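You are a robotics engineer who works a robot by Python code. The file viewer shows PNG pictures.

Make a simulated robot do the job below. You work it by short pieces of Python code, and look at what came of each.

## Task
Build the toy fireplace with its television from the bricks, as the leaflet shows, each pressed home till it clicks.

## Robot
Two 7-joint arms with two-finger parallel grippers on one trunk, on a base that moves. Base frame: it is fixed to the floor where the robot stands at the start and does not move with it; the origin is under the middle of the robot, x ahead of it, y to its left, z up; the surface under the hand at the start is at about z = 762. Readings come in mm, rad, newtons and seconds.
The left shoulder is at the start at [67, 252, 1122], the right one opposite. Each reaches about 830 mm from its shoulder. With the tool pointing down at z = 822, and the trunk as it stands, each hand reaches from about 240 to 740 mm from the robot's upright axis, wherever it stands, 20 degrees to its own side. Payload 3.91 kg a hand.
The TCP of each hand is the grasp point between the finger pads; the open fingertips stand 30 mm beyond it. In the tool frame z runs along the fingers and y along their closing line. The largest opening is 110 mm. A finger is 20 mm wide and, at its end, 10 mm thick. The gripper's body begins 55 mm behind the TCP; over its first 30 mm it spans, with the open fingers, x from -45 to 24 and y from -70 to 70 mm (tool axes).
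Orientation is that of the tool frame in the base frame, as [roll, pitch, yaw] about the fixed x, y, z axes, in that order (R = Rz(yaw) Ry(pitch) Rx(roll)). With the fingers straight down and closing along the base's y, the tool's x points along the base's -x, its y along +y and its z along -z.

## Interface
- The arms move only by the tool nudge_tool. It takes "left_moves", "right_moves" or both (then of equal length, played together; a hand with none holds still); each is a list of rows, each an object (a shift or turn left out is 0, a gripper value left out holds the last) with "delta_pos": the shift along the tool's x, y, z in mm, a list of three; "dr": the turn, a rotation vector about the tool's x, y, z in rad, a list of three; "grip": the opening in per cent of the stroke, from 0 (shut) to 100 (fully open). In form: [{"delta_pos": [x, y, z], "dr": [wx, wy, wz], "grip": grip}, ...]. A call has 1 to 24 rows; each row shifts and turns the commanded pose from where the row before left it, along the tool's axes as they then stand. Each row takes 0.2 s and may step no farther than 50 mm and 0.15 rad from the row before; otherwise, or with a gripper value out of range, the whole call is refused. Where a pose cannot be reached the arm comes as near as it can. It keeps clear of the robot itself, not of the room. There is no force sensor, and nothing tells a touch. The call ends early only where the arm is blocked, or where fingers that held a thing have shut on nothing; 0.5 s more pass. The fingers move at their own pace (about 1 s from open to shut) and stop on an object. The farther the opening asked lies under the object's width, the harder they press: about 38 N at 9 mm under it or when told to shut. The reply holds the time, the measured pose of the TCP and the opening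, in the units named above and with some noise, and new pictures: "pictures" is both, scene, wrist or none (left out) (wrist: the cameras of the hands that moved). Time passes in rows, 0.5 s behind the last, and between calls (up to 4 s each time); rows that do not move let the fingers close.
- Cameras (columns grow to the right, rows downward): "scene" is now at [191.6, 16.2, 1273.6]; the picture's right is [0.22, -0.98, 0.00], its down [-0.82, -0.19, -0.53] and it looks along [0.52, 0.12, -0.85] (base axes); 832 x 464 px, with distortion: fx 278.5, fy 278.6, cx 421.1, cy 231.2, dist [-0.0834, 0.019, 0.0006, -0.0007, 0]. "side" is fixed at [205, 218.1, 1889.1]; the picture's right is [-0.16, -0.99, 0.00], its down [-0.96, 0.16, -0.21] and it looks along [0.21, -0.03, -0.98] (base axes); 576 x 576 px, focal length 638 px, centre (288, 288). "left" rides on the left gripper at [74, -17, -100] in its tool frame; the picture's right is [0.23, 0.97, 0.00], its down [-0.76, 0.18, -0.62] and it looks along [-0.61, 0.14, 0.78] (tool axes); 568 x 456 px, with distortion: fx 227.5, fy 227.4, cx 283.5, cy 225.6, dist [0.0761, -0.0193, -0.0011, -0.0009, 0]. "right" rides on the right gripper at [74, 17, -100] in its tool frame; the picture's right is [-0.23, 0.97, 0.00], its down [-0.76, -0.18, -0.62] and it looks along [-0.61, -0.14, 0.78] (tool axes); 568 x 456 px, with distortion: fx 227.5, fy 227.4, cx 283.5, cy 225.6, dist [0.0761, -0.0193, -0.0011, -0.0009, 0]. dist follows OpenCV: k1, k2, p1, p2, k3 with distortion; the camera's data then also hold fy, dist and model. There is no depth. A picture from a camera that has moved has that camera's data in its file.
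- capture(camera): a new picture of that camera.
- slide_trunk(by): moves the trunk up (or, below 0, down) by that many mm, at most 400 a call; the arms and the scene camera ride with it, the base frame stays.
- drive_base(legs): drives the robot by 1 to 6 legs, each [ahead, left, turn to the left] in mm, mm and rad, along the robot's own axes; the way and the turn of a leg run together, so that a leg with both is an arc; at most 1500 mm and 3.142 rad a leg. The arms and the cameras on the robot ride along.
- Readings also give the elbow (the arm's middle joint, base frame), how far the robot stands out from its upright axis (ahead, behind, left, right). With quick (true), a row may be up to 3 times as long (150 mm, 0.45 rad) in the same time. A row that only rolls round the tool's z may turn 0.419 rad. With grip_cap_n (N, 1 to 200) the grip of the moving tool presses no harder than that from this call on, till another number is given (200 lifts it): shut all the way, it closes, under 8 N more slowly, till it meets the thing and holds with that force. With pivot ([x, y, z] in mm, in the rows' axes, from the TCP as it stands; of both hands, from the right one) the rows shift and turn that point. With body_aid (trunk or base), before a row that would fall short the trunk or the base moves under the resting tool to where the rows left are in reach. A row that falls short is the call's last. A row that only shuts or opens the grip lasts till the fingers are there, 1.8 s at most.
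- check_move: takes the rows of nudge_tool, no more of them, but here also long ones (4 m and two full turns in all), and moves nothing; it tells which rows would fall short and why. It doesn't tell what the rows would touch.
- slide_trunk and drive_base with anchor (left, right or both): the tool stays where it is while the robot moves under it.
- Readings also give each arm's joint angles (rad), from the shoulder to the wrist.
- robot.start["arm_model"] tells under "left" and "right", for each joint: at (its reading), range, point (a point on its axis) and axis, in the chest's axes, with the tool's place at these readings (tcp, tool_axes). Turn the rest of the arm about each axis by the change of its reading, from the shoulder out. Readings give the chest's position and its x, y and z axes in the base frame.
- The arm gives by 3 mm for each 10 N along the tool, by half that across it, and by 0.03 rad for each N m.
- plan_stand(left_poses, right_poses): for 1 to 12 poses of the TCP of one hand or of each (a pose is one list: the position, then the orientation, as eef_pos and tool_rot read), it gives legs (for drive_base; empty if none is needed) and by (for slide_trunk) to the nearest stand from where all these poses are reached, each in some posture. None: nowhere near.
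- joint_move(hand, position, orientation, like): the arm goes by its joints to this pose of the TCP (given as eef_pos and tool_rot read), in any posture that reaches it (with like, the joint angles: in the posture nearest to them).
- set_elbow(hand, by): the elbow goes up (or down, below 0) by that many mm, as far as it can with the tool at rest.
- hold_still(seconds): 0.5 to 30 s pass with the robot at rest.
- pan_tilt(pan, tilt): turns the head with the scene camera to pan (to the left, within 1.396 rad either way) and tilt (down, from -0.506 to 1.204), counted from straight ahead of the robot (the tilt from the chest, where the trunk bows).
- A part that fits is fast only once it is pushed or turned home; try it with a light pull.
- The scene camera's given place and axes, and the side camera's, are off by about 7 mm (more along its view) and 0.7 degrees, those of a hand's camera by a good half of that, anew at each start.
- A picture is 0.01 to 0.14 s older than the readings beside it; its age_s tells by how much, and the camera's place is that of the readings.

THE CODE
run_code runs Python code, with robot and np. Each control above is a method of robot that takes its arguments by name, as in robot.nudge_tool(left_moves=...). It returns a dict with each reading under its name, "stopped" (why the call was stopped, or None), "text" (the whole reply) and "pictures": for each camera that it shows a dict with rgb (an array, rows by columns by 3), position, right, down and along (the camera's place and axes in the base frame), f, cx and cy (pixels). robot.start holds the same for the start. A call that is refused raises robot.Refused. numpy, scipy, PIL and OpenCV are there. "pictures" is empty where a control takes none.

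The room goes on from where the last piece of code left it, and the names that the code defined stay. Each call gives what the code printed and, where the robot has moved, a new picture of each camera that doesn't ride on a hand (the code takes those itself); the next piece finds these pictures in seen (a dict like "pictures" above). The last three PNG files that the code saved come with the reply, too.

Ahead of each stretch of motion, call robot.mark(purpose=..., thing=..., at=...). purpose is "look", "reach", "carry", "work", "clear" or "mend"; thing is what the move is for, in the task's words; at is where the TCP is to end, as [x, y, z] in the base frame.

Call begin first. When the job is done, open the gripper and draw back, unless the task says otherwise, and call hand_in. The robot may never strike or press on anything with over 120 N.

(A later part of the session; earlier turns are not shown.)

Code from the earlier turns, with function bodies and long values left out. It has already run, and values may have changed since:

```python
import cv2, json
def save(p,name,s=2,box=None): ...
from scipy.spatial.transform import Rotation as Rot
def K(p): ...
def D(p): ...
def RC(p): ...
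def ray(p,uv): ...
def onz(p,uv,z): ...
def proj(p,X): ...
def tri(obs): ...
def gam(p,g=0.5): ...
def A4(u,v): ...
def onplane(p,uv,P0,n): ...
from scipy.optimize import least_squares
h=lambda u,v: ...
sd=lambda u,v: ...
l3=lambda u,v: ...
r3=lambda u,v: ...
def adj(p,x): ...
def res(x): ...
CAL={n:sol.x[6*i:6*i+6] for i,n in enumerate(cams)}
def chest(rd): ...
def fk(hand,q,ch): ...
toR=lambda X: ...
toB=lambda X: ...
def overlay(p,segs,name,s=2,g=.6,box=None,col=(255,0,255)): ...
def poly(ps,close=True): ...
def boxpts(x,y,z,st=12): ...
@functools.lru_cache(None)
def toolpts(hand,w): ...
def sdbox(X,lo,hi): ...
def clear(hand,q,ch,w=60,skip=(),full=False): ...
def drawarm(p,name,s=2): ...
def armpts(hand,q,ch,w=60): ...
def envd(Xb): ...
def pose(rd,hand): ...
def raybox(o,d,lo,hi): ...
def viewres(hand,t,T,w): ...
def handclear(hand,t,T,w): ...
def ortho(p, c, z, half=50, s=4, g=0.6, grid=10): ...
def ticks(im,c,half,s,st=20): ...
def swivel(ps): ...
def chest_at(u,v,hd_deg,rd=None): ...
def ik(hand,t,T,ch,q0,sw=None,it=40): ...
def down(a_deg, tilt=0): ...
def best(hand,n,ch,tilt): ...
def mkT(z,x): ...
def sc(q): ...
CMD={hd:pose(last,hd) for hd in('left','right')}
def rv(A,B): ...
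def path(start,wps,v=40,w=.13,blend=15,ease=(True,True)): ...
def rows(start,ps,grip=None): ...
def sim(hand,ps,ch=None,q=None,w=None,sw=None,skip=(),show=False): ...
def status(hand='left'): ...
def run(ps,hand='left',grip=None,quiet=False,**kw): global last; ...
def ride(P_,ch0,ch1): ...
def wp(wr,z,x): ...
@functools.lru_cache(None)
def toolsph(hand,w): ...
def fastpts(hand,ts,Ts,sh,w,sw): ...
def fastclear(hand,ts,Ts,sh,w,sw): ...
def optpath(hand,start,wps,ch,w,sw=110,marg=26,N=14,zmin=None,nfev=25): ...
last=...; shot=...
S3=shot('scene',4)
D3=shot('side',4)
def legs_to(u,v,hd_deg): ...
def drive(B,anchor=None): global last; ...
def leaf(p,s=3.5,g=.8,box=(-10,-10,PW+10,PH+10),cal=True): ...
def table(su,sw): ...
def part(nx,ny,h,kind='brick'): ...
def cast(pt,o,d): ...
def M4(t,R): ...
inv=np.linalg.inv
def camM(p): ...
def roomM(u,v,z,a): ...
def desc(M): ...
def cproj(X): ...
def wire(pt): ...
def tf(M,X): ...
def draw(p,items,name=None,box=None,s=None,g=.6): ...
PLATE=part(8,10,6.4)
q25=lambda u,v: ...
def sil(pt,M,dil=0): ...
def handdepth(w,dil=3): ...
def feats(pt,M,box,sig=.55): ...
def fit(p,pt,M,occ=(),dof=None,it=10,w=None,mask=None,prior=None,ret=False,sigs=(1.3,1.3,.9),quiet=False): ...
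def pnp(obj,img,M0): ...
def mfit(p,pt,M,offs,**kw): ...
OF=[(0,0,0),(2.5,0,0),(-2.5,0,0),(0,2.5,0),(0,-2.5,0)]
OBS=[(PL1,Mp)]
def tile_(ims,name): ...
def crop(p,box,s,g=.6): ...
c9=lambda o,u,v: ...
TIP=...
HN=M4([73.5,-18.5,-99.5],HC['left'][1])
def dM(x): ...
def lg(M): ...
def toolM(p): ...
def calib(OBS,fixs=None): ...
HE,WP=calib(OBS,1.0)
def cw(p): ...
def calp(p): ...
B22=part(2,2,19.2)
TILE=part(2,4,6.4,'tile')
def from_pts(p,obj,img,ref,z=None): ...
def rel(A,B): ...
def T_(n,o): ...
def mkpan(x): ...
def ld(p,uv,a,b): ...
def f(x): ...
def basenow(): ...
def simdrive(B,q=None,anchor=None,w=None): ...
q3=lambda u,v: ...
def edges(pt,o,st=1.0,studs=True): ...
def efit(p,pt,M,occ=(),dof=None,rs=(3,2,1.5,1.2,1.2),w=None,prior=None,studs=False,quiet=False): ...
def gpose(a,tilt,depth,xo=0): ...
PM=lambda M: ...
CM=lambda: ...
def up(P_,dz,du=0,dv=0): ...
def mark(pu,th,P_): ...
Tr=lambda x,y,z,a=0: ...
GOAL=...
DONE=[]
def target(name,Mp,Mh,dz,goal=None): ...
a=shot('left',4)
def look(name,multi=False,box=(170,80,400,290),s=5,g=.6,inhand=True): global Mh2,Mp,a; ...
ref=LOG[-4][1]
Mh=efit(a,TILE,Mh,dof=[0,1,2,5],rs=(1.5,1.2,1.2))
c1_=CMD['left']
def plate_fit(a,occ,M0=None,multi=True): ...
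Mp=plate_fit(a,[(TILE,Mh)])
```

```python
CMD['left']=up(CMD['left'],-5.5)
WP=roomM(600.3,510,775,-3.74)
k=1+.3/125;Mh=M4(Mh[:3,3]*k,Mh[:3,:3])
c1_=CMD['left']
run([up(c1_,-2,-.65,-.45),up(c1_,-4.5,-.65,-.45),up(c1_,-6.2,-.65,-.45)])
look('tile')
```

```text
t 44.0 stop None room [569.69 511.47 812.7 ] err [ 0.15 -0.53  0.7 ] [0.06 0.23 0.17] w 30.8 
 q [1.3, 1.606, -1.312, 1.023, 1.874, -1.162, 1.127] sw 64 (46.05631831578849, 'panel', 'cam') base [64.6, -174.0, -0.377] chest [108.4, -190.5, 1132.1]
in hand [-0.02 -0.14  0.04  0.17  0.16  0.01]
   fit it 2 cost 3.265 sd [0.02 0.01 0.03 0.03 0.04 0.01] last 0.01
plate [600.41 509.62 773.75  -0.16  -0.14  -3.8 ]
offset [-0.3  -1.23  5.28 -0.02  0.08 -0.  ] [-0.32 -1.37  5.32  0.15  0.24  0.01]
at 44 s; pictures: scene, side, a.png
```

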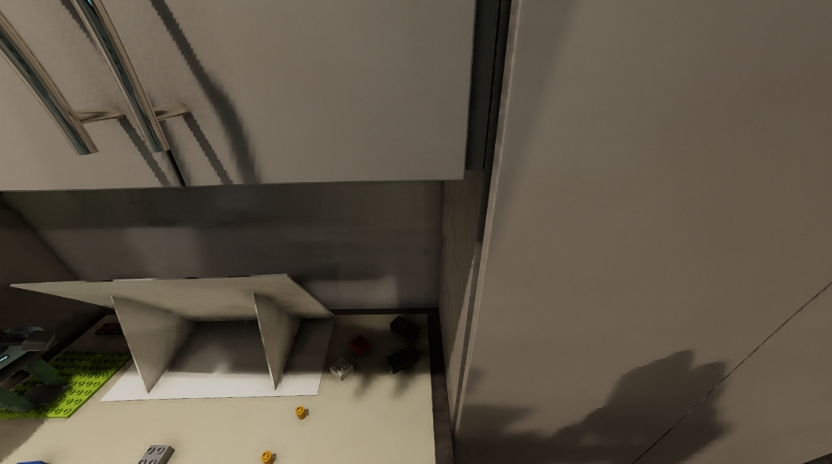

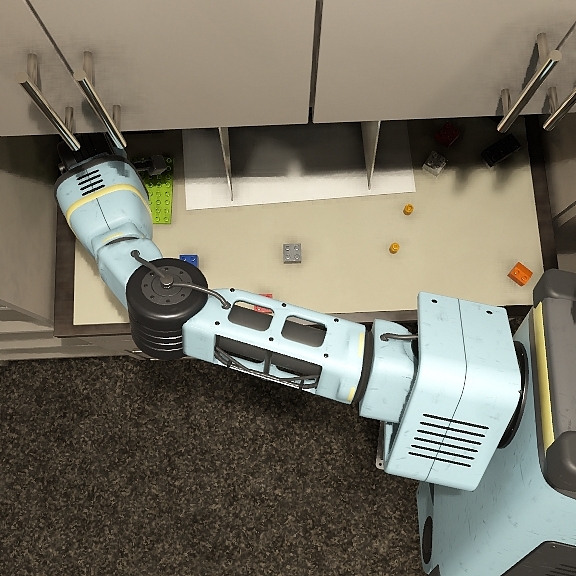

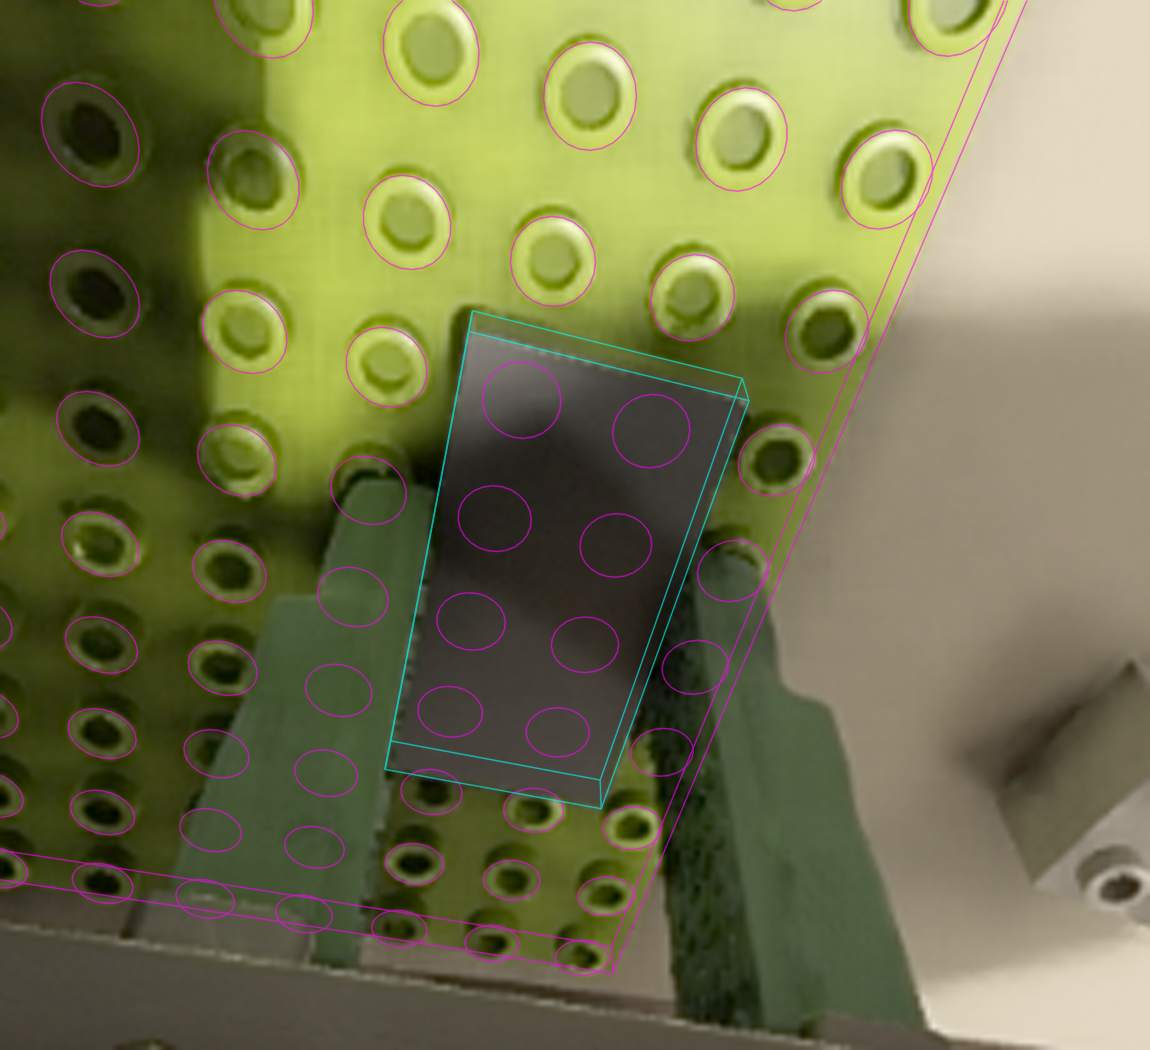

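```python
def off(name):
    global a,Mp
    a=shot('left',2);pt=GOAL[name][0];Mp=plate_fit(a,[(pt,Mh)]);e=rel(Mp@GOAL[name][1],Mh);print('offset',e,'tcp',toR(last['left_eef_pos']));return e
e=rel(Mp@GOAL['tile'][1],Mh)
for i in range(3):
    d=-e[:2]*.9
    run([up(CMD['left'],5.3-e[2],d[0]+.065*d[1],d[1]-.065*d[0])],quiet=True)
    e=off('tile')
    if np.hypot(*e[:2])<.2:break
```

```text
fit it 2 cost 3.291 sd [0.02 0.01 0.03 0.03 0.04 0.01] last 0.01
plate [601.62 510.17 775.3   -0.11  -0.14  -3.81]
offset [-0.46 -0.03  5.1  -0.03  0.12  0.01] tcp [568.83 512.78 811.9 ]
   fit it 2 cost 3.354 sd [0.02 0.01 0.03 0.03 0.04 0.01] last 0.01
plate [601.63 510.08 775.3   -0.1   -0.14  -3.81]
offset [-0.3  -0.22  5.1  -0.04  0.12  0.  ] tcp [568.95 512.59 811.9 ]
   fit it 2 cost 3.322 sd [0.02 0.01 0.03 0.03 0.04 0.01] last 0.01
plate [601.6  510.17 775.22  -0.11  -0.12  -3.8 ]
offset [-0.24 -0.31  5.06 -0.04  0.09 -0.02] tcp [568.97 512.49 811.9 ]
at 45 s; pictures: scene, side
```

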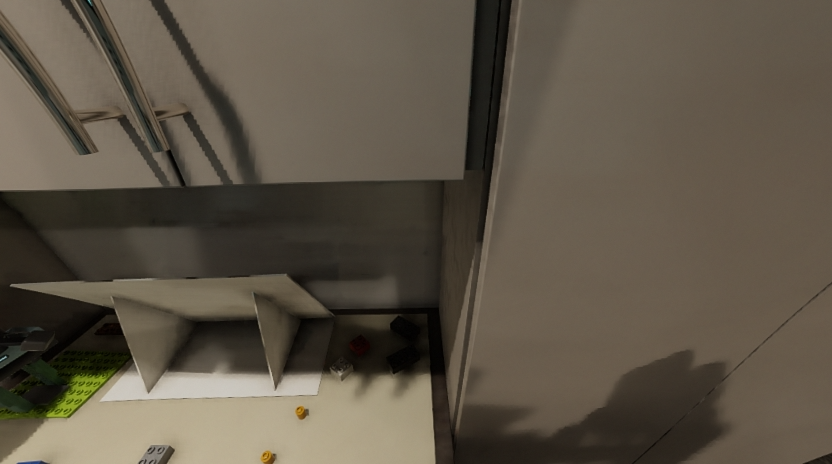

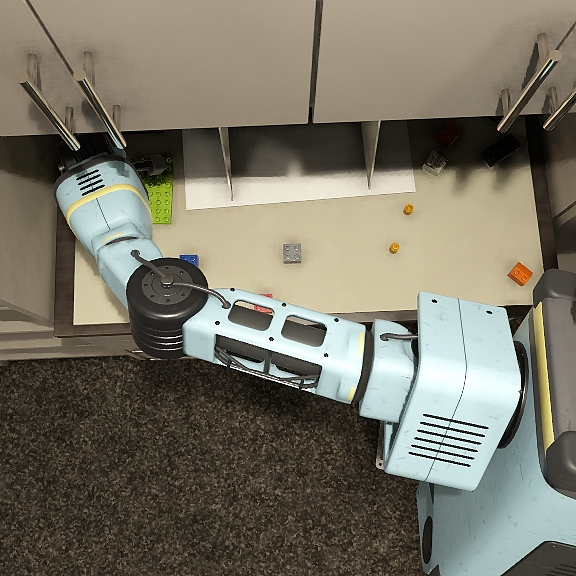

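```python
c1_=up(CMD['left'],0,.25,.2)
run([c1_,up(c1_,-1),up(c1_,-2.5)],quiet=True)
e=off('tile')
```

```text
fit it 2 cost 3.346 sd [0.02 0.01 0.03 0.03 0.04 0.01] last 0.01
plate [599.17 510.3  776.88  -0.12  -0.1   -3.71]
offset [ 0.68  0.37  4.73  0.02  0.02 -0.03] tcp [570.71 512.19 811.2 ]
at 46 s; pictures: scene, side
```

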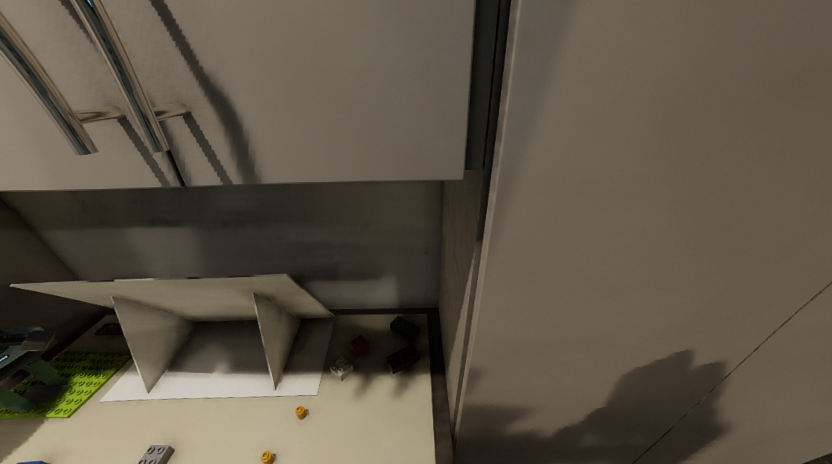

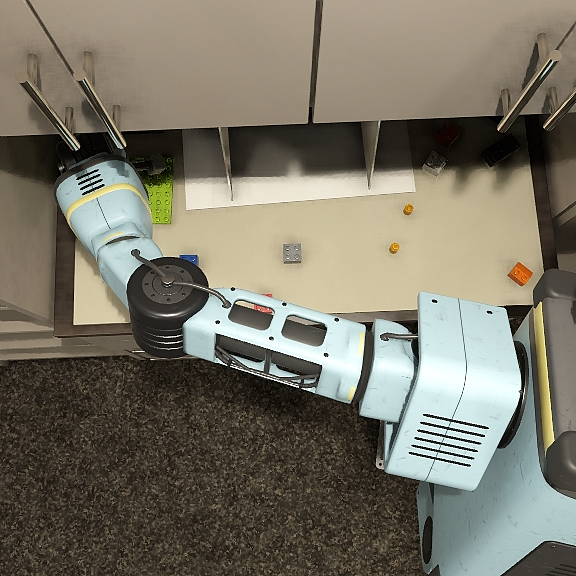

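```python
dirn=-e[:2]/np.hypot(*e[:2]);dr_=np.array([dirn[0]+.065*dirn[1],dirn[1]-.065*dirn[0]])
for i,st in enumerate((1.3,.6,.6,.6,.6)):
    run([up(CMD['left'],0,*(dr_*st))],quiet=True)
    e=off('tile')
    if e[:2]@dirn>-.15 or e[2]<4.2:break
```

```text
fit it 2 cost 3.340 sd [0.02 0.01 0.03 0.03 0.04 0.01] last 0.00
plate [599.05 510.21 776.89  -0.14  -0.09  -3.73]
offset [ 0.66  0.36  4.74  0.15 -0.03 -0.03] tcp [570.53 512.07 811.2 ]
   fit it 2 cost 3.318 sd [0.02 0.01 0.03 0.03 0.04 0.01] last 0.01
plate [598.71 510.   775.93  -0.1   -0.14  -3.79]
offset [ 0.65  0.34  4.73  0.14 -0.06 -0.09] tcp [569.57 512.46 811.3 ]
   fit it 2 cost 3.330 sd [0.02 0.01 0.03 0.03 0.04 0.01] last 0.01
plate [598.68 509.99 775.92  -0.11  -0.12  -3.78]
offset [ 0.66  0.33  4.73  0.14 -0.07 -0.09] tcp [569.57 512.46 811.3 ]
   fit it 2 cost 3.370 sd [0.02 0.01 0.03 0.03 0.04 0.01] last 0.00
plate [597.95 509.71 774.09  -0.13  -0.11  -3.67]
offset [ 0.33  0.08  4.78  0.07  0.02 -0.22] tcp [567.66 510.73 811.6 ]
   fit it 2 cost 3.335 sd [0.02 0.01 0.03 0.03 0.04 0.01] last 0.00
plate [597.69 509.65 774.09  -0.14  -0.11  -3.64]
offset [ 0.34  0.07  4.75  0.04  0.09 -0.24] tcp [567.36 510.7  811.6 ]
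at 48 s; pictures: scene, side
```

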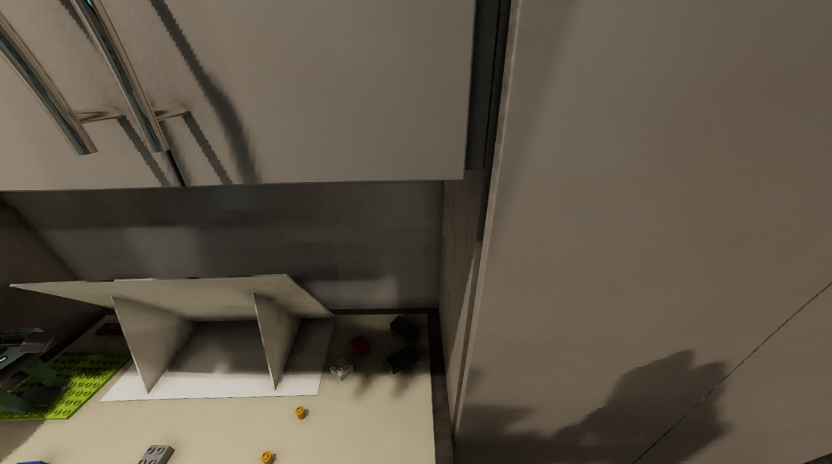

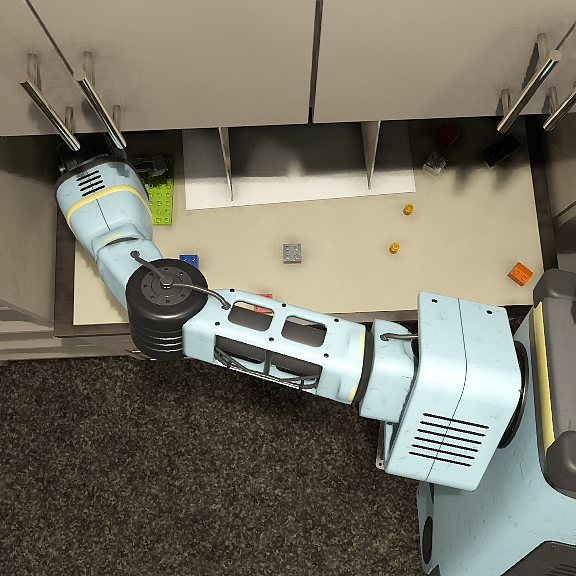

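```python
for p_ in(OBS[-1][0],a):
    M_=OBS[-1][1] if p_ is not a else Mp
    Mw=efit(p_,B22,inv(cw(p_))@roomM(468.5,535.5,787.5,-14.5),dof=[0,1,5],rs=(5,3,2,1.5,1.2),quiet=True);print('white rel plate',rel(M_,Mw))
c1_=up(CMD['left'],0,.5,.25);z0=last['left_eef_pos'][2]
mark('work','grey tile',up(c1_,-3))
def pr(c,d): return up(c,-d,.045*d,.15*d)
for d in(8,19):
    run(path(CMD['left'],[pr(c1_,d)],v=4,ease=(False,False)),quiet=True)
    print(d,last['left_eef_pos'],np.degrees(Rot.from_matrix(chest(last)[1]@inv(chest(ref)[1])).as_rotvec()))
    if last['left_eef_pos'][2]<z0-1.5:break
look('tile')
```

```text
white rel plate [-134.46   17.95   12.68    0.14    0.12  -10.95]
white rel plate [-131.66   17.88   13.7     0.11    0.13  -11.19]
8 [622.2, 442.1, 811.5] [ 0.1  -0.09 -0.  ]
19 [622.2, 442.1, 811.4] [ 0.21 -0.18 -0.01]
in hand [-0.06 -0.04 -0.09  0.14  0.03  0.11]
   fit it 2 cost 3.378 sd [0.02 0.01 0.03 0.03 0.04 0.01] last 0.01
plate [598.1  509.   774.49  -0.18  -0.16  -3.62]
offset [ 0.34  0.1   4.67 -0.08  0.15 -0.2 ] [ 0.28  0.06  4.58  0.06  0.18 -0.09]
at 49 s; pictures: scene, side, a.png
```

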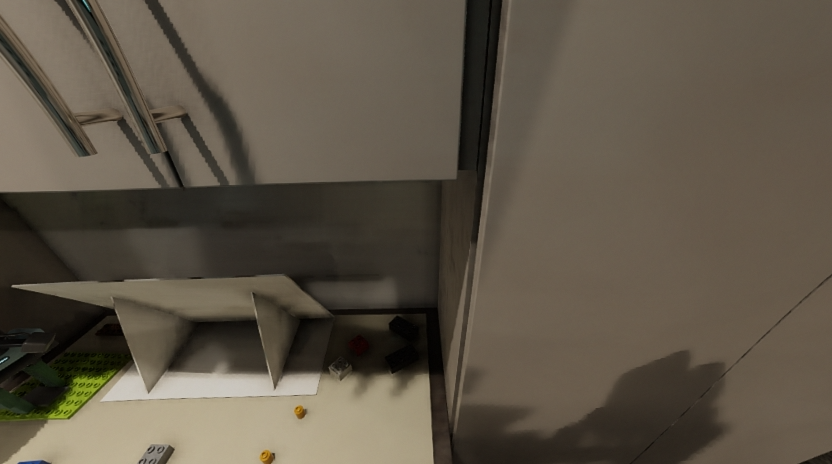

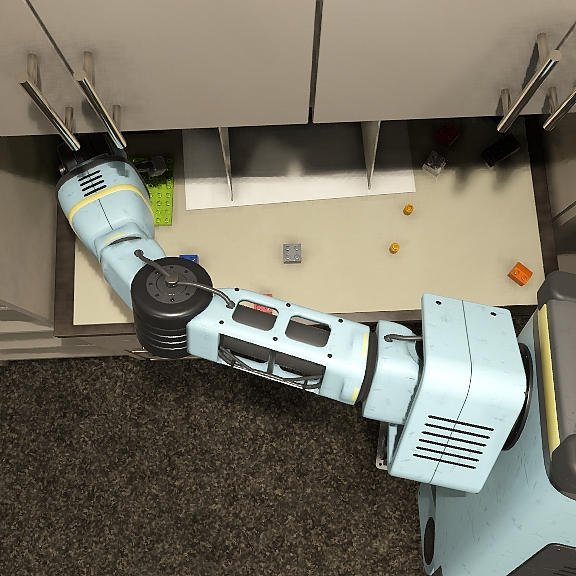

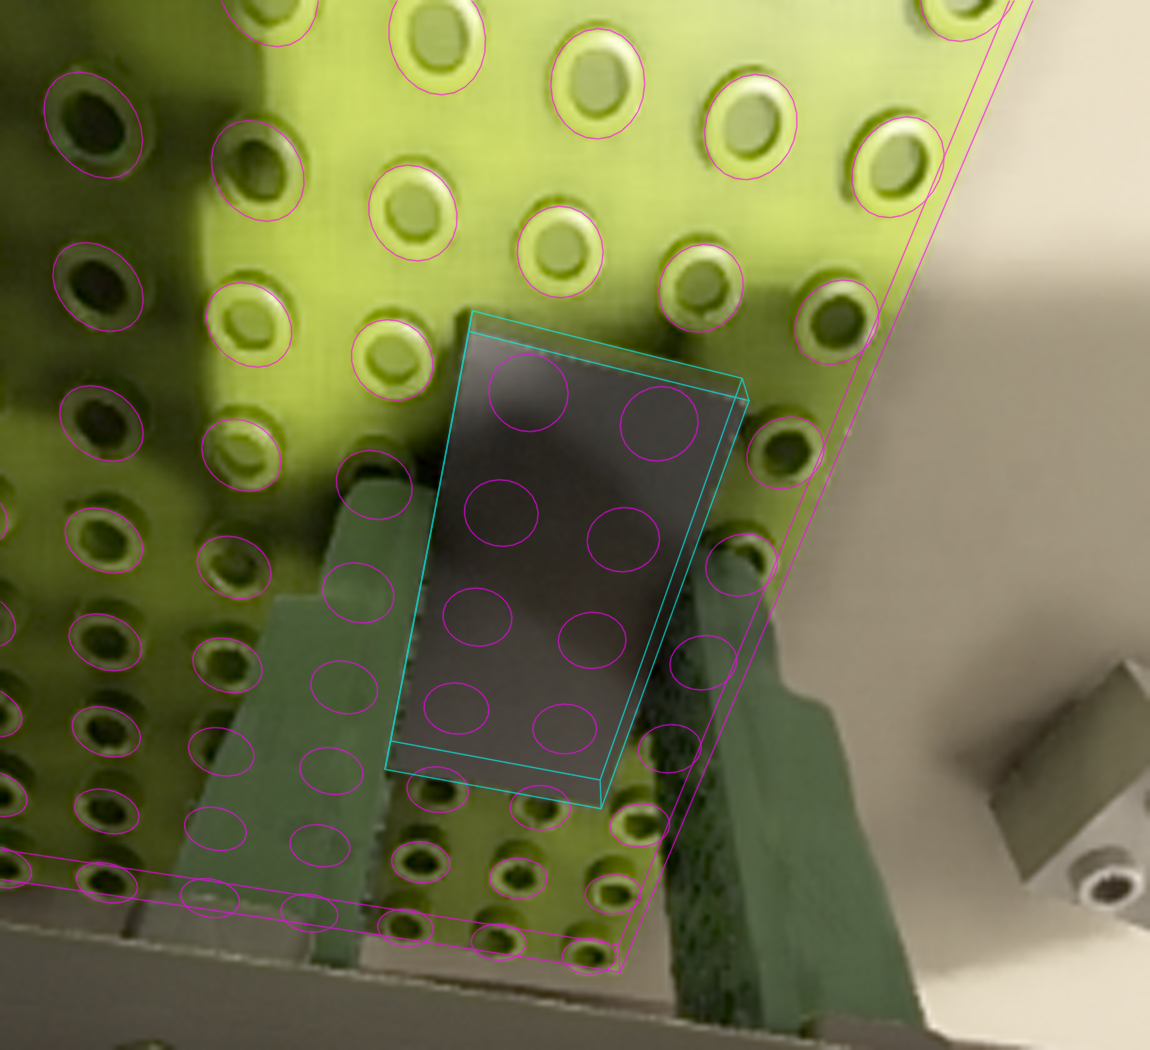

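```python
WP=roomM(598,509.5,775,-3.65)
cC=up(c1_,10,64*np.cos(np.radians(3.65)),-64*np.sin(np.radians(3.65)))
p=path(CMD['left'],[c1_,up(c1_,16),up(cC,6),cC],v=14,blend=3);q=sim('left',p+[up(cC,-10),up(cC,-14)])
print(sorted(clear('left',q,chest(last),31,full=True))[:3])
X,lab=armpts('left',q,chest(last),31);d=envd(X[:,:3])['panel']-X[:,3];print({l:round(d[lab==l].min()) for l in set(lab.tolist())})
print(robot.check_move(left_moves=rows(CMD['left'],p+[pr(up(cC,-10),15)]))['text'])
im=overlay(adj(D3,CAL['side']),[],None,6,box=(150,180,230,260))
tM=M4(*pose(D3['rd'],'left'));pa=adj(D3,CAL['side'])
def camsph(p,box,s,c=(81,-19,-109),r=26):
    pa=adj(p,CAL[p['cam']]);im=overlay(pa,[],None,s,box=box);X=tf(M4(*pose(p['rd'],'left')),[c]);uv=(proj(pa,X)[0]-box[:2]+.5)*s
    cv2.circle(im,tuple(int(k) for k in uv),int(r*p['f']/((X[0]-pa['position'])@pa['along'])*s),(255,0,255),1);return im
tile_([camsph(D3,(150,180,230,260),8),camsph(S3,(240,220,320,300),8)],'a.png')
```

```text
n 12 worst (-5.8, 'panel', 'cam', 8) bad [] q [ 1.45  1.3  -1.2   0.56  1.68 -1.33  0.99] sw 80
[(-1.2096801936388104, 'panel', 'cam'), (65.29026494242862, 'strut', 'fore'), (73.58565263597518, 'left', 'wrist')]
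{'cam': -1, 'body': 73, 'fore': 0, 'wrist': 46, 'upper': 185, 'motor': 123, 'tip': 109, 'elbow': 161, 'neck': 63, 'finger': 91}
every row is in reach
at 49 s; pictures: scene, side, a.png
```

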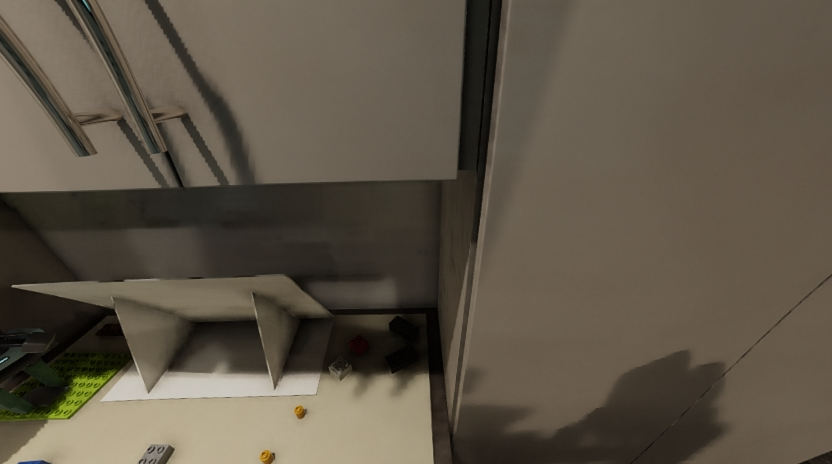

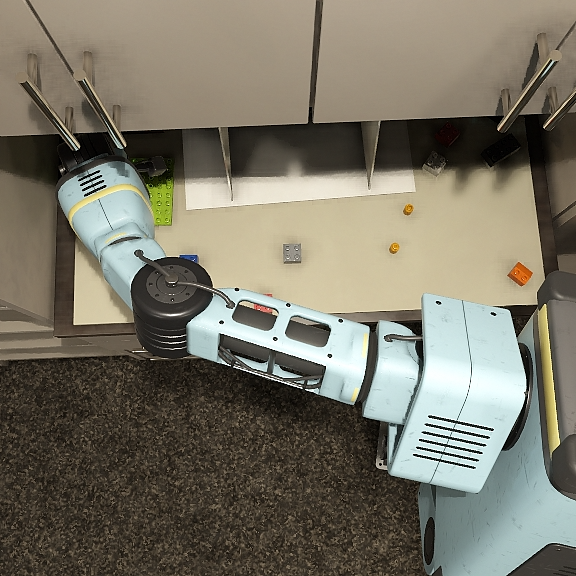

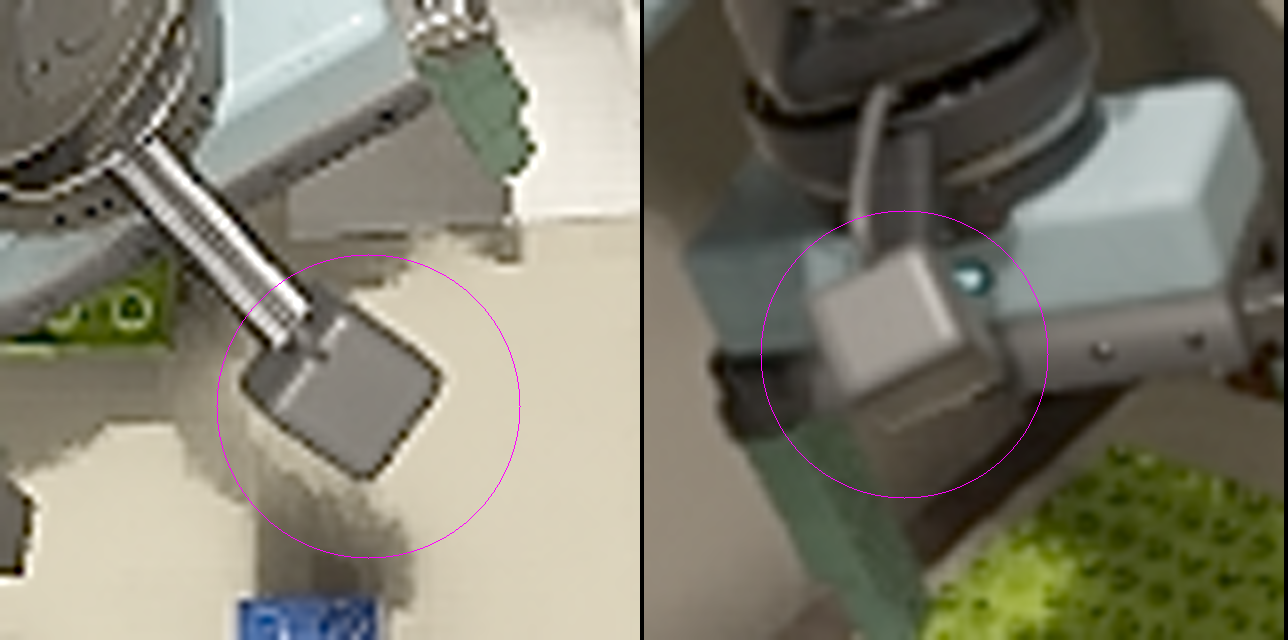

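```python
mark('clear','grey tile',up(c1_,8))
z0=last['left_eef_pos'][2]
for cap in(28,20,14,10,6):
    run([CMD['left']],quiet=True,grip_cap_n=cap)
    print(cap,last['left_eef_pos'],last['left_gripper_width'],np.degrees(Rot.from_matrix(chest(last)[1]@inv(chest(ref)[1])).as_rotvec()))
    if last['left_eef_pos'][2]<z0-1.2:break
look('tile')
```

```text
28 [622.3, 442.2, 811.4] 30.8 [ 0.21 -0.17 -0.01]
20 [622.3, 442.2, 811.4] 30.8 [ 0.21 -0.17 -0.  ]
14 [622.3, 442.2, 811.5] 30.8 [ 0.21 -0.17 -0.  ]
10 [622.4, 442.2, 811.5] 30.9 [ 0.21 -0.17 -0.  ]
6 [622.4, 442.3, 811.5] 30.9 [ 0.21 -0.17 -0.  ]
in hand [-0.02 -0.08 -0.02  0.15  0.18  0.07]
   fit it 2 cost 3.337 sd [0.02 0.01 0.03 0.03 0.04 0.01] last 0.01
plate [598.19 508.95 774.47  -0.19  -0.17  -3.62]
offset [ 0.48  0.18  4.67 -0.15  0.12 -0.03] [0.46 0.1  4.66 0.01 0.3  0.04]
at 51 s; pictures: scene, side, a.png
```

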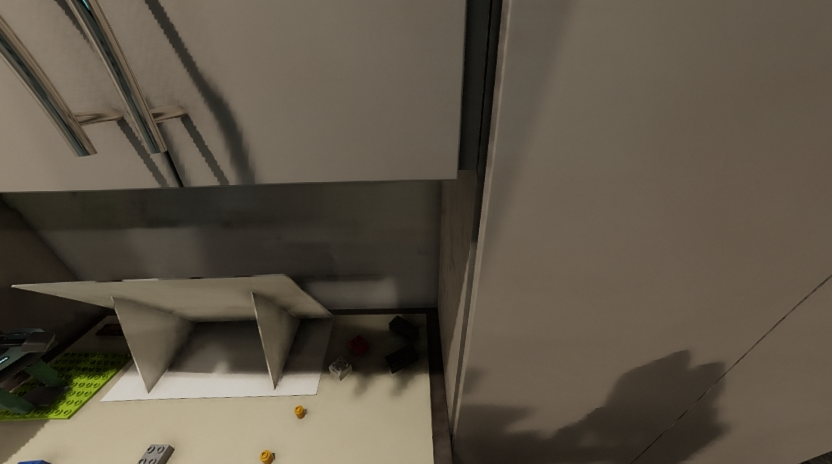

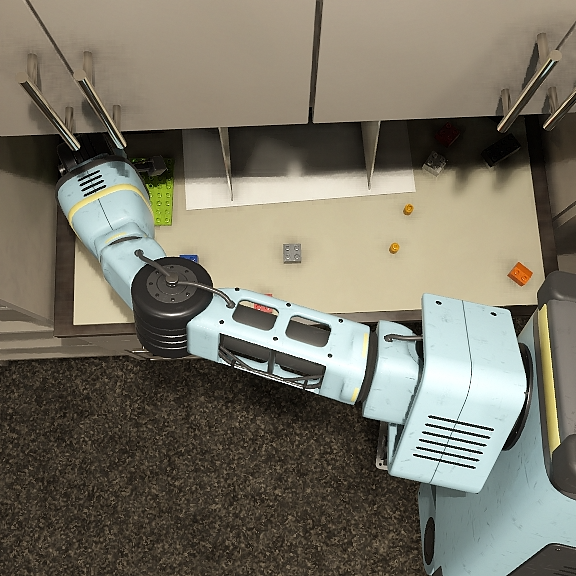

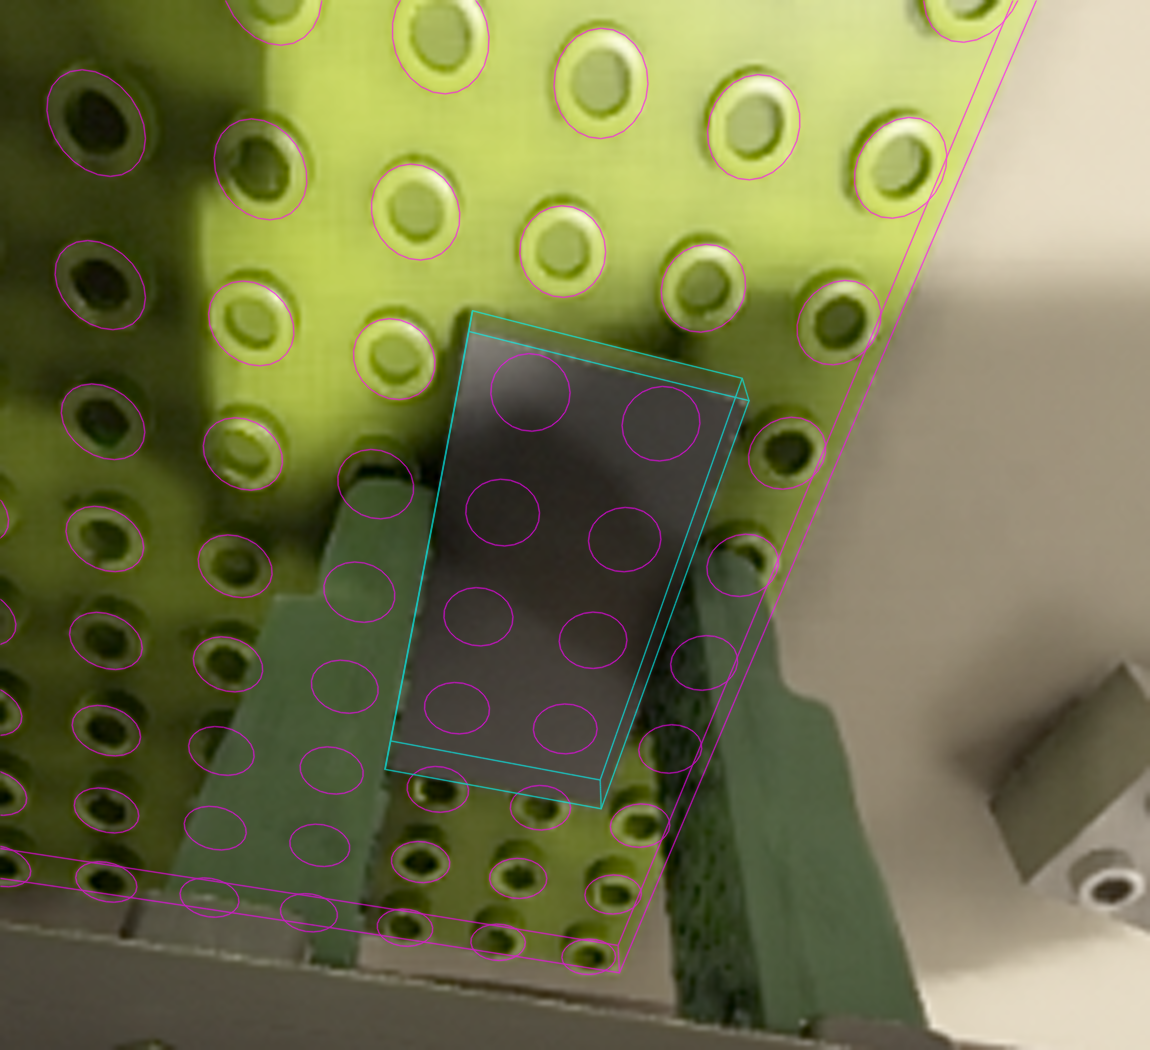

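```python
cu=up(c1_,1.5)
p=path(CMD['left'],[cu],v=9);n=len(p)
run(p+[cu,up(cu,5),up(cu,13),up(cu,13)],grip={n:40,n+3:0},grip_cap_n=20)
a=shot('left',3)
Mp=plate_fit(a,[(TILE,inv(cw(a))@WP@GOAL['tile'][1]@Tr(0,0,3))])
Mx=efit(a,TILE,Mp@GOAL['tile'][1]@Tr(0,0,3.5),dof=[0,1,2,5],rs=(2,1.5,1.2,1.2));print(rel(Mp@GOAL['tile'][1],Mx),'tip',tf(inv(Mp@GOAL['tile'][1])@inv(HE),[0,0,32.4]))
draw(a,[(PLATE,Mp),(TILE,Mx)],'a.png',box=(170,80,400,290),s=5)
```

```text
t 55.0 stop None room [568.03 511.88 825.2 ] err [ 0.06 -0.27  0.78] [ 0.    0.4  -0.23] w 0.0 
 q [1.293, 1.63, -1.281, 1.044, 1.869, -1.187, 1.136] sw 65 (40.835351640102814, 'panel', 'cam') base [64.6, -174.0, -0.377] chest [110.2, -190.2, 1131.4]
   fit it 2 cost 3.273 sd [0.02 0.01 0.03 0.03 0.05 0.01] last 0.01
plate [597.51 509.88 775.35  -0.11  -0.24  -3.65]
   efit n 175 med 0.20 sd [0.11 0.24 0.7  0.   0.   0.29] per edge [ 0.2  -0.2  -0.3  -0.75 -0.   -0.   -0.05]
[-0.02  0.2   3.37  0.    0.    0.11] tip [-0.02 -0.29 11.79]
at 55 s; pictures: scene, side, a.png
```

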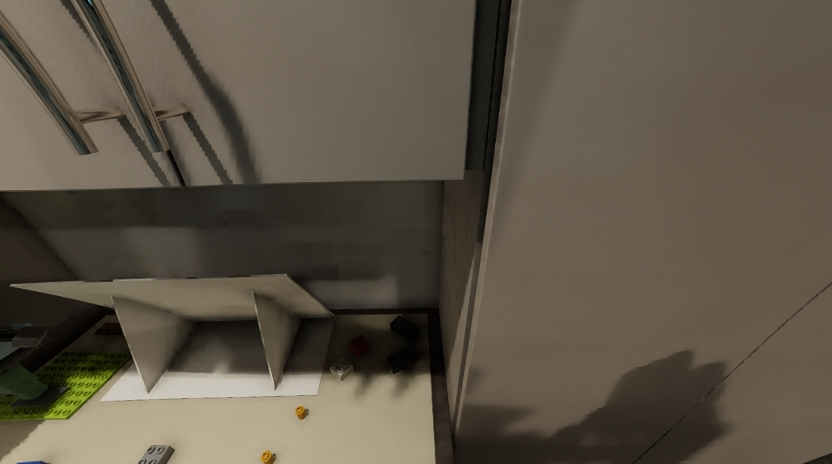

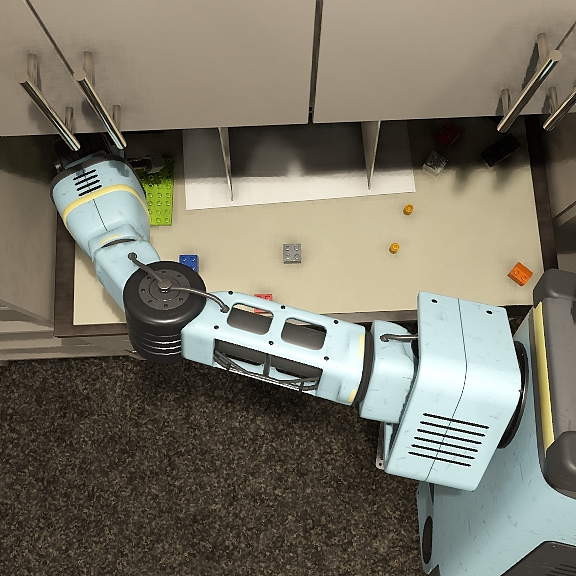

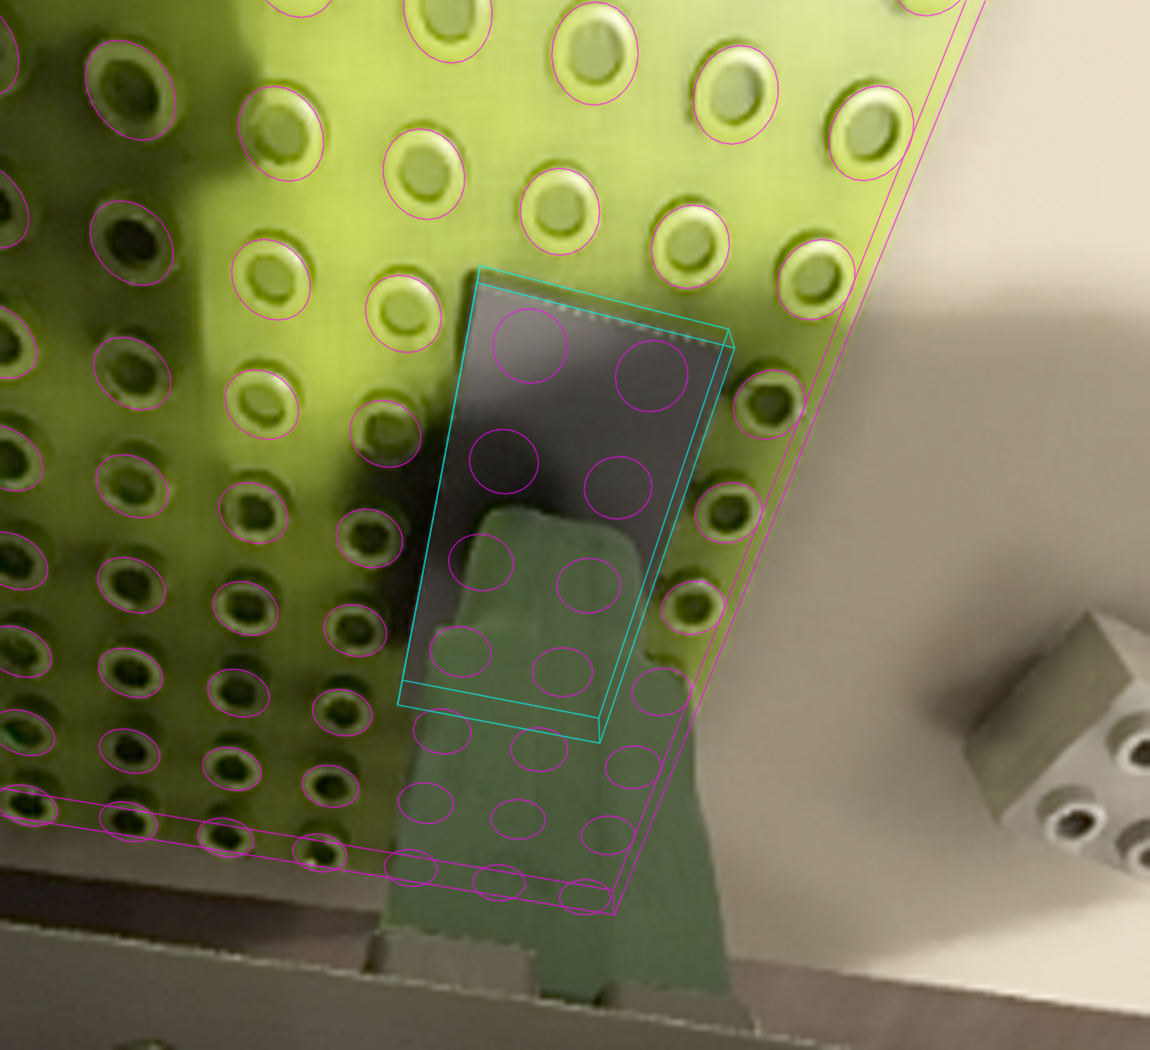

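```python
cs_=up(CMD['left'],-11.8)
mark('work','grey tile',cs_)
def tipz(name):
    global a,Mp
    a=shot('left',2);Mp=plate_fit(a,[(GOAL[name][0],inv(cw(a))@WP@GOAL[name][1])]);t=tf(inv(Mp@GOAL[name][1])@inv(HE),[0,0,32.4]);print('tip',t,last['left_eef_pos']);return t
run(path(CMD['left'],[cs_,pr(cs_,7)],v=6,blend=1),quiet=True);t=tipz('tile')
if t[2]>.6:
    run(path(CMD['left'],[pr(cs_,15)],v=4,ease=(False,False)),quiet=True);t=tipz('tile')
draw(a,[(PLATE,Mp),(TILE,Mp@GOAL['tile'][1])],'a.png',box=(170,80,400,290),s=5)
```

```text
fit it 2 cost 3.248 sd [0.02 0.01 0.03 0.03 0.04 0.01] last 0.01
plate [597.92 509.65 775.36  -0.2   -0.19  -3.59]
tip [ 0.22 -0.41  3.01] [622.6, 443.7, 816.0]
   fit it 2 cost 3.278 sd [0.02 0.01 0.03 0.03 0.04 0.01] last 0.01
plate [597.55 509.29 775.07  -0.11  -0.19  -3.58]
tip [ 0.19 -0.46  0.2 ] [623.0, 444.1, 813.2]
at 57 s; pictures: scene, side, a.png
```

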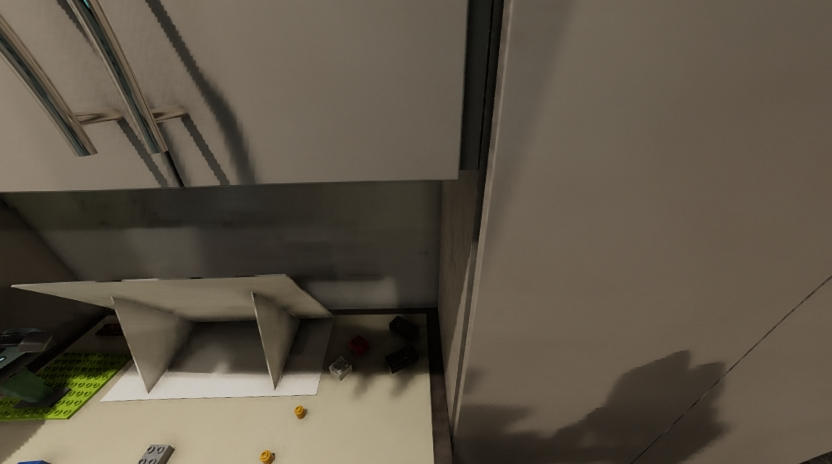

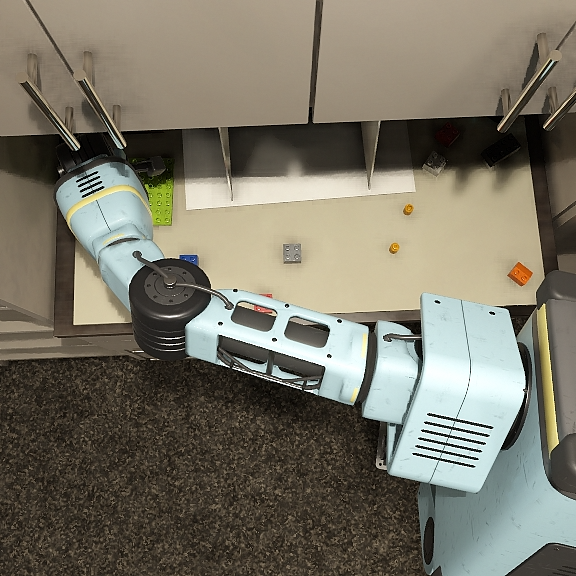

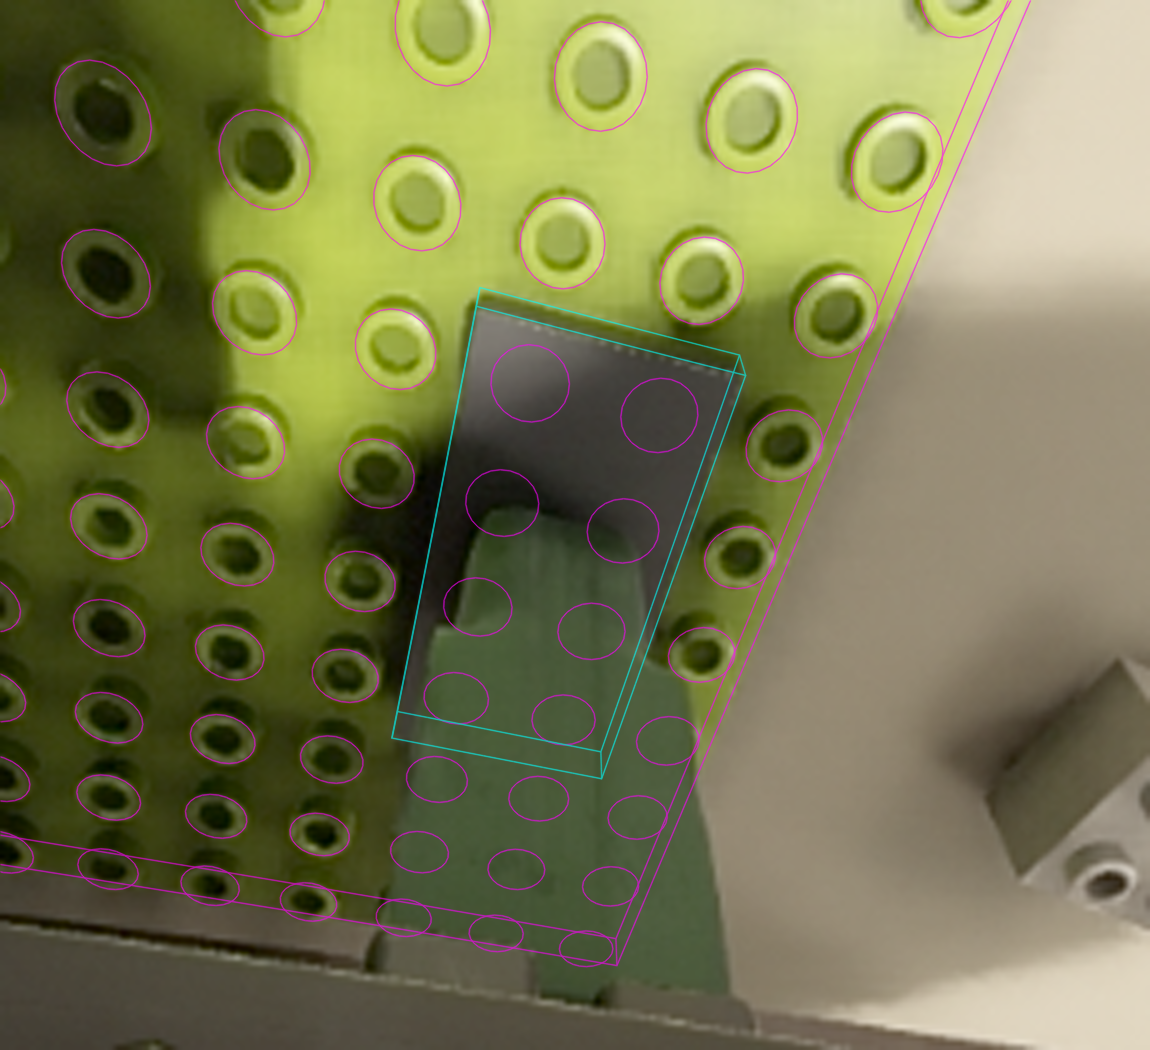

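```python
OBS.append((a,Mp));CONTACT=[(Mp,6.4)]
pc=up(cs_,22,-6,-4)
mark('clear','grey tile',pc)
run(path(CMD['left'],[cs_,up(cs_,8),pc],v=16,blend=2),grip={2:48},grip_cap_n=200)
DONE.append('tile')
a=shot('left',4);Mp=plate_fit(a,[]);OBS.append((a,Mp))
Mx=efit(a,TILE,Mp@GOAL['tile'][1],dof=[0,1,2,5],rs=(2,1.5,1.2,1.2),occ=[]);print(rel(Mp@GOAL['tile'][1],Mx))
Mx=efit(a,TILE,Mp@GOAL['tile'][1],dof=[2,3,4],rs=(2,1.5,1.2,1.2),occ=[]);print(rel(Mp@GOAL['tile'][1],Mx))
tile_([draw(a,[(TILE,Mp@GOAL['tile'][1])],box=(225,110,325,240),s=8),crop(a,(225,110,325,240),8)],'a.png')
OBS=[(p_,fit(p_,PLATE,M_,sigs=(),prior=[9,9,9,.01,.01,.05],quiet=True)) if i<4 else (p_,M_) for i,(p_,M_) in enumerate(OBS) if i!=4]
def calib(OBS,fixs=None,groups=None):
    gp=np.array([[x,y,0] for x in(-56,0,56) for y in(-72,0,72)]);vis=[]
    for p,M in OBS:
        uv=cproj(tf(M,gp));vis.append((uv[:,1]<285)&(uv[:,1]>0))
    n=len(OBS);ng=max(groups)+1
    def f(x):
        H_=HN@dM(x[:6]);s=fixs or x[10];out=[x[:6]/[3,3,4,.006,.006,.006],[(x[10]-1)/.03,(x[11]-10)/.5,x[12]/.7]];gq=x[13+6*n:].reshape(-1,3);out.append((gq/[10,10,3]).ravel()*np.repeat([100]+[1]*(ng-1),3))
        out.append((cproj(tf(inv(H_),[[a*x[11],y+np.sign(y)*x[12],30] for (a,y),_ in TIP]))-[u for _,u in TIP]).ravel()/.4)
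        for M,z in CONTACT:out.append([(tf(inv(M4(M[:3,3]*s,M[:3,:3]))@inv(H_),[0,0,30])[2]-z*s)/.2])
        for i,(p,M) in enumerate(OBS):
            e=x[13+6*i:19+6*i];out.append(e/[.9,.9,.9,.002,.002,.002]);g_=gq[groups[i]];W=roomM(x[6]+g_[0],x[7]+g_[1],x[8],x[9]+g_[2])
            out.append((cproj(tf(inv(toolM(p)@dM(e)@H_)@W,gp*s))-cproj(tf(M,gp)))[vis[i]].ravel()/.2)
        return np.concatenate(out)
    s=least_squares(f,np.r_[np.zeros(6),605,512,770,-4,1,10,0,np.zeros(6*n+3*ng)],x_scale='jac');x=s.x;sdv=np.sqrt(np.diag(inv(s.jac.T@s.jac)))
    print('cost',s.cost,'HE',(HN@dM(x[:6]))[:3,3],np.degrees(x[3:6]),'plate',x[6:10],'scale %.4f'%x[10],x[11:13],'\nsd',sdv[:3],sdv[6:10],'%.4f'%sdv[10])
    return HN@dM(x[:6])
print(len(OBS));gr=[0]*5+[1,1];calib(OBS,None,gr);HE1=calib(OBS,1.0,gr)
```

```text
t 58.7 stop None room [562.16 507.78 835.4 ] err [ 0.19 -0.37  0.78] [-0.35  0.46 -0.11] w 48.4 
 q [1.278, 1.667, -1.262, 1.1, 1.869, -1.197, 1.159] sw 64 (40.083559700396265, 'panel', 'cam') base [64.6, -174.0, -0.377] chest [108.2, -191.4, 1131.6]
   fit it 3 cost 3.306 sd [0.02 0.02 0.04 0.04 0.05 0.02] last 0.00
plate [597.56 509.56 774.72  -0.16  -0.17  -3.58]
   efit n 217 med 0.19 sd [0.07 0.18 0.4  0.   0.   0.21] per edge [ 0.3  -0.1   0.22 -0.32 -0.09 -0.07  0.09]
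[ 0.05  0.37 -0.29  0.    0.   -0.07]
   efit n 217 med 0.20 sd [0.   0.   0.2  0.38 1.16 0.  ] per edge [ 0.1  -0.4   0.45 -0.5   0.09  0.    0.2 ]
[ 0.   -0.    0.39 -0.07 -1.23  0.  ]
7
cost 9.78343739620676 HE [ 77.09 -15.96 -98.09] [-0.34  0.54 -0.28] plate [600.18 507.6  777.74  -3.65] scale 0.9894 [9.81 0.57] 
sd [0.26 0.21 0.46] [0.49 0.5  0.48 0.12] 0.0028
cost 16.690134725077296 HE [ 77.86 -16.09 -99.4 ] [-0.33  0.53 -0.27] plate [600.58 508.25 777.08  -3.67] scale 1.0000 [9.91 1.  ] 
sd [0.26 0.2  0.23] [0.48 0.47 0.44 0.12] 0.0300
at 59 s; pictures: scene, side, a.png
```

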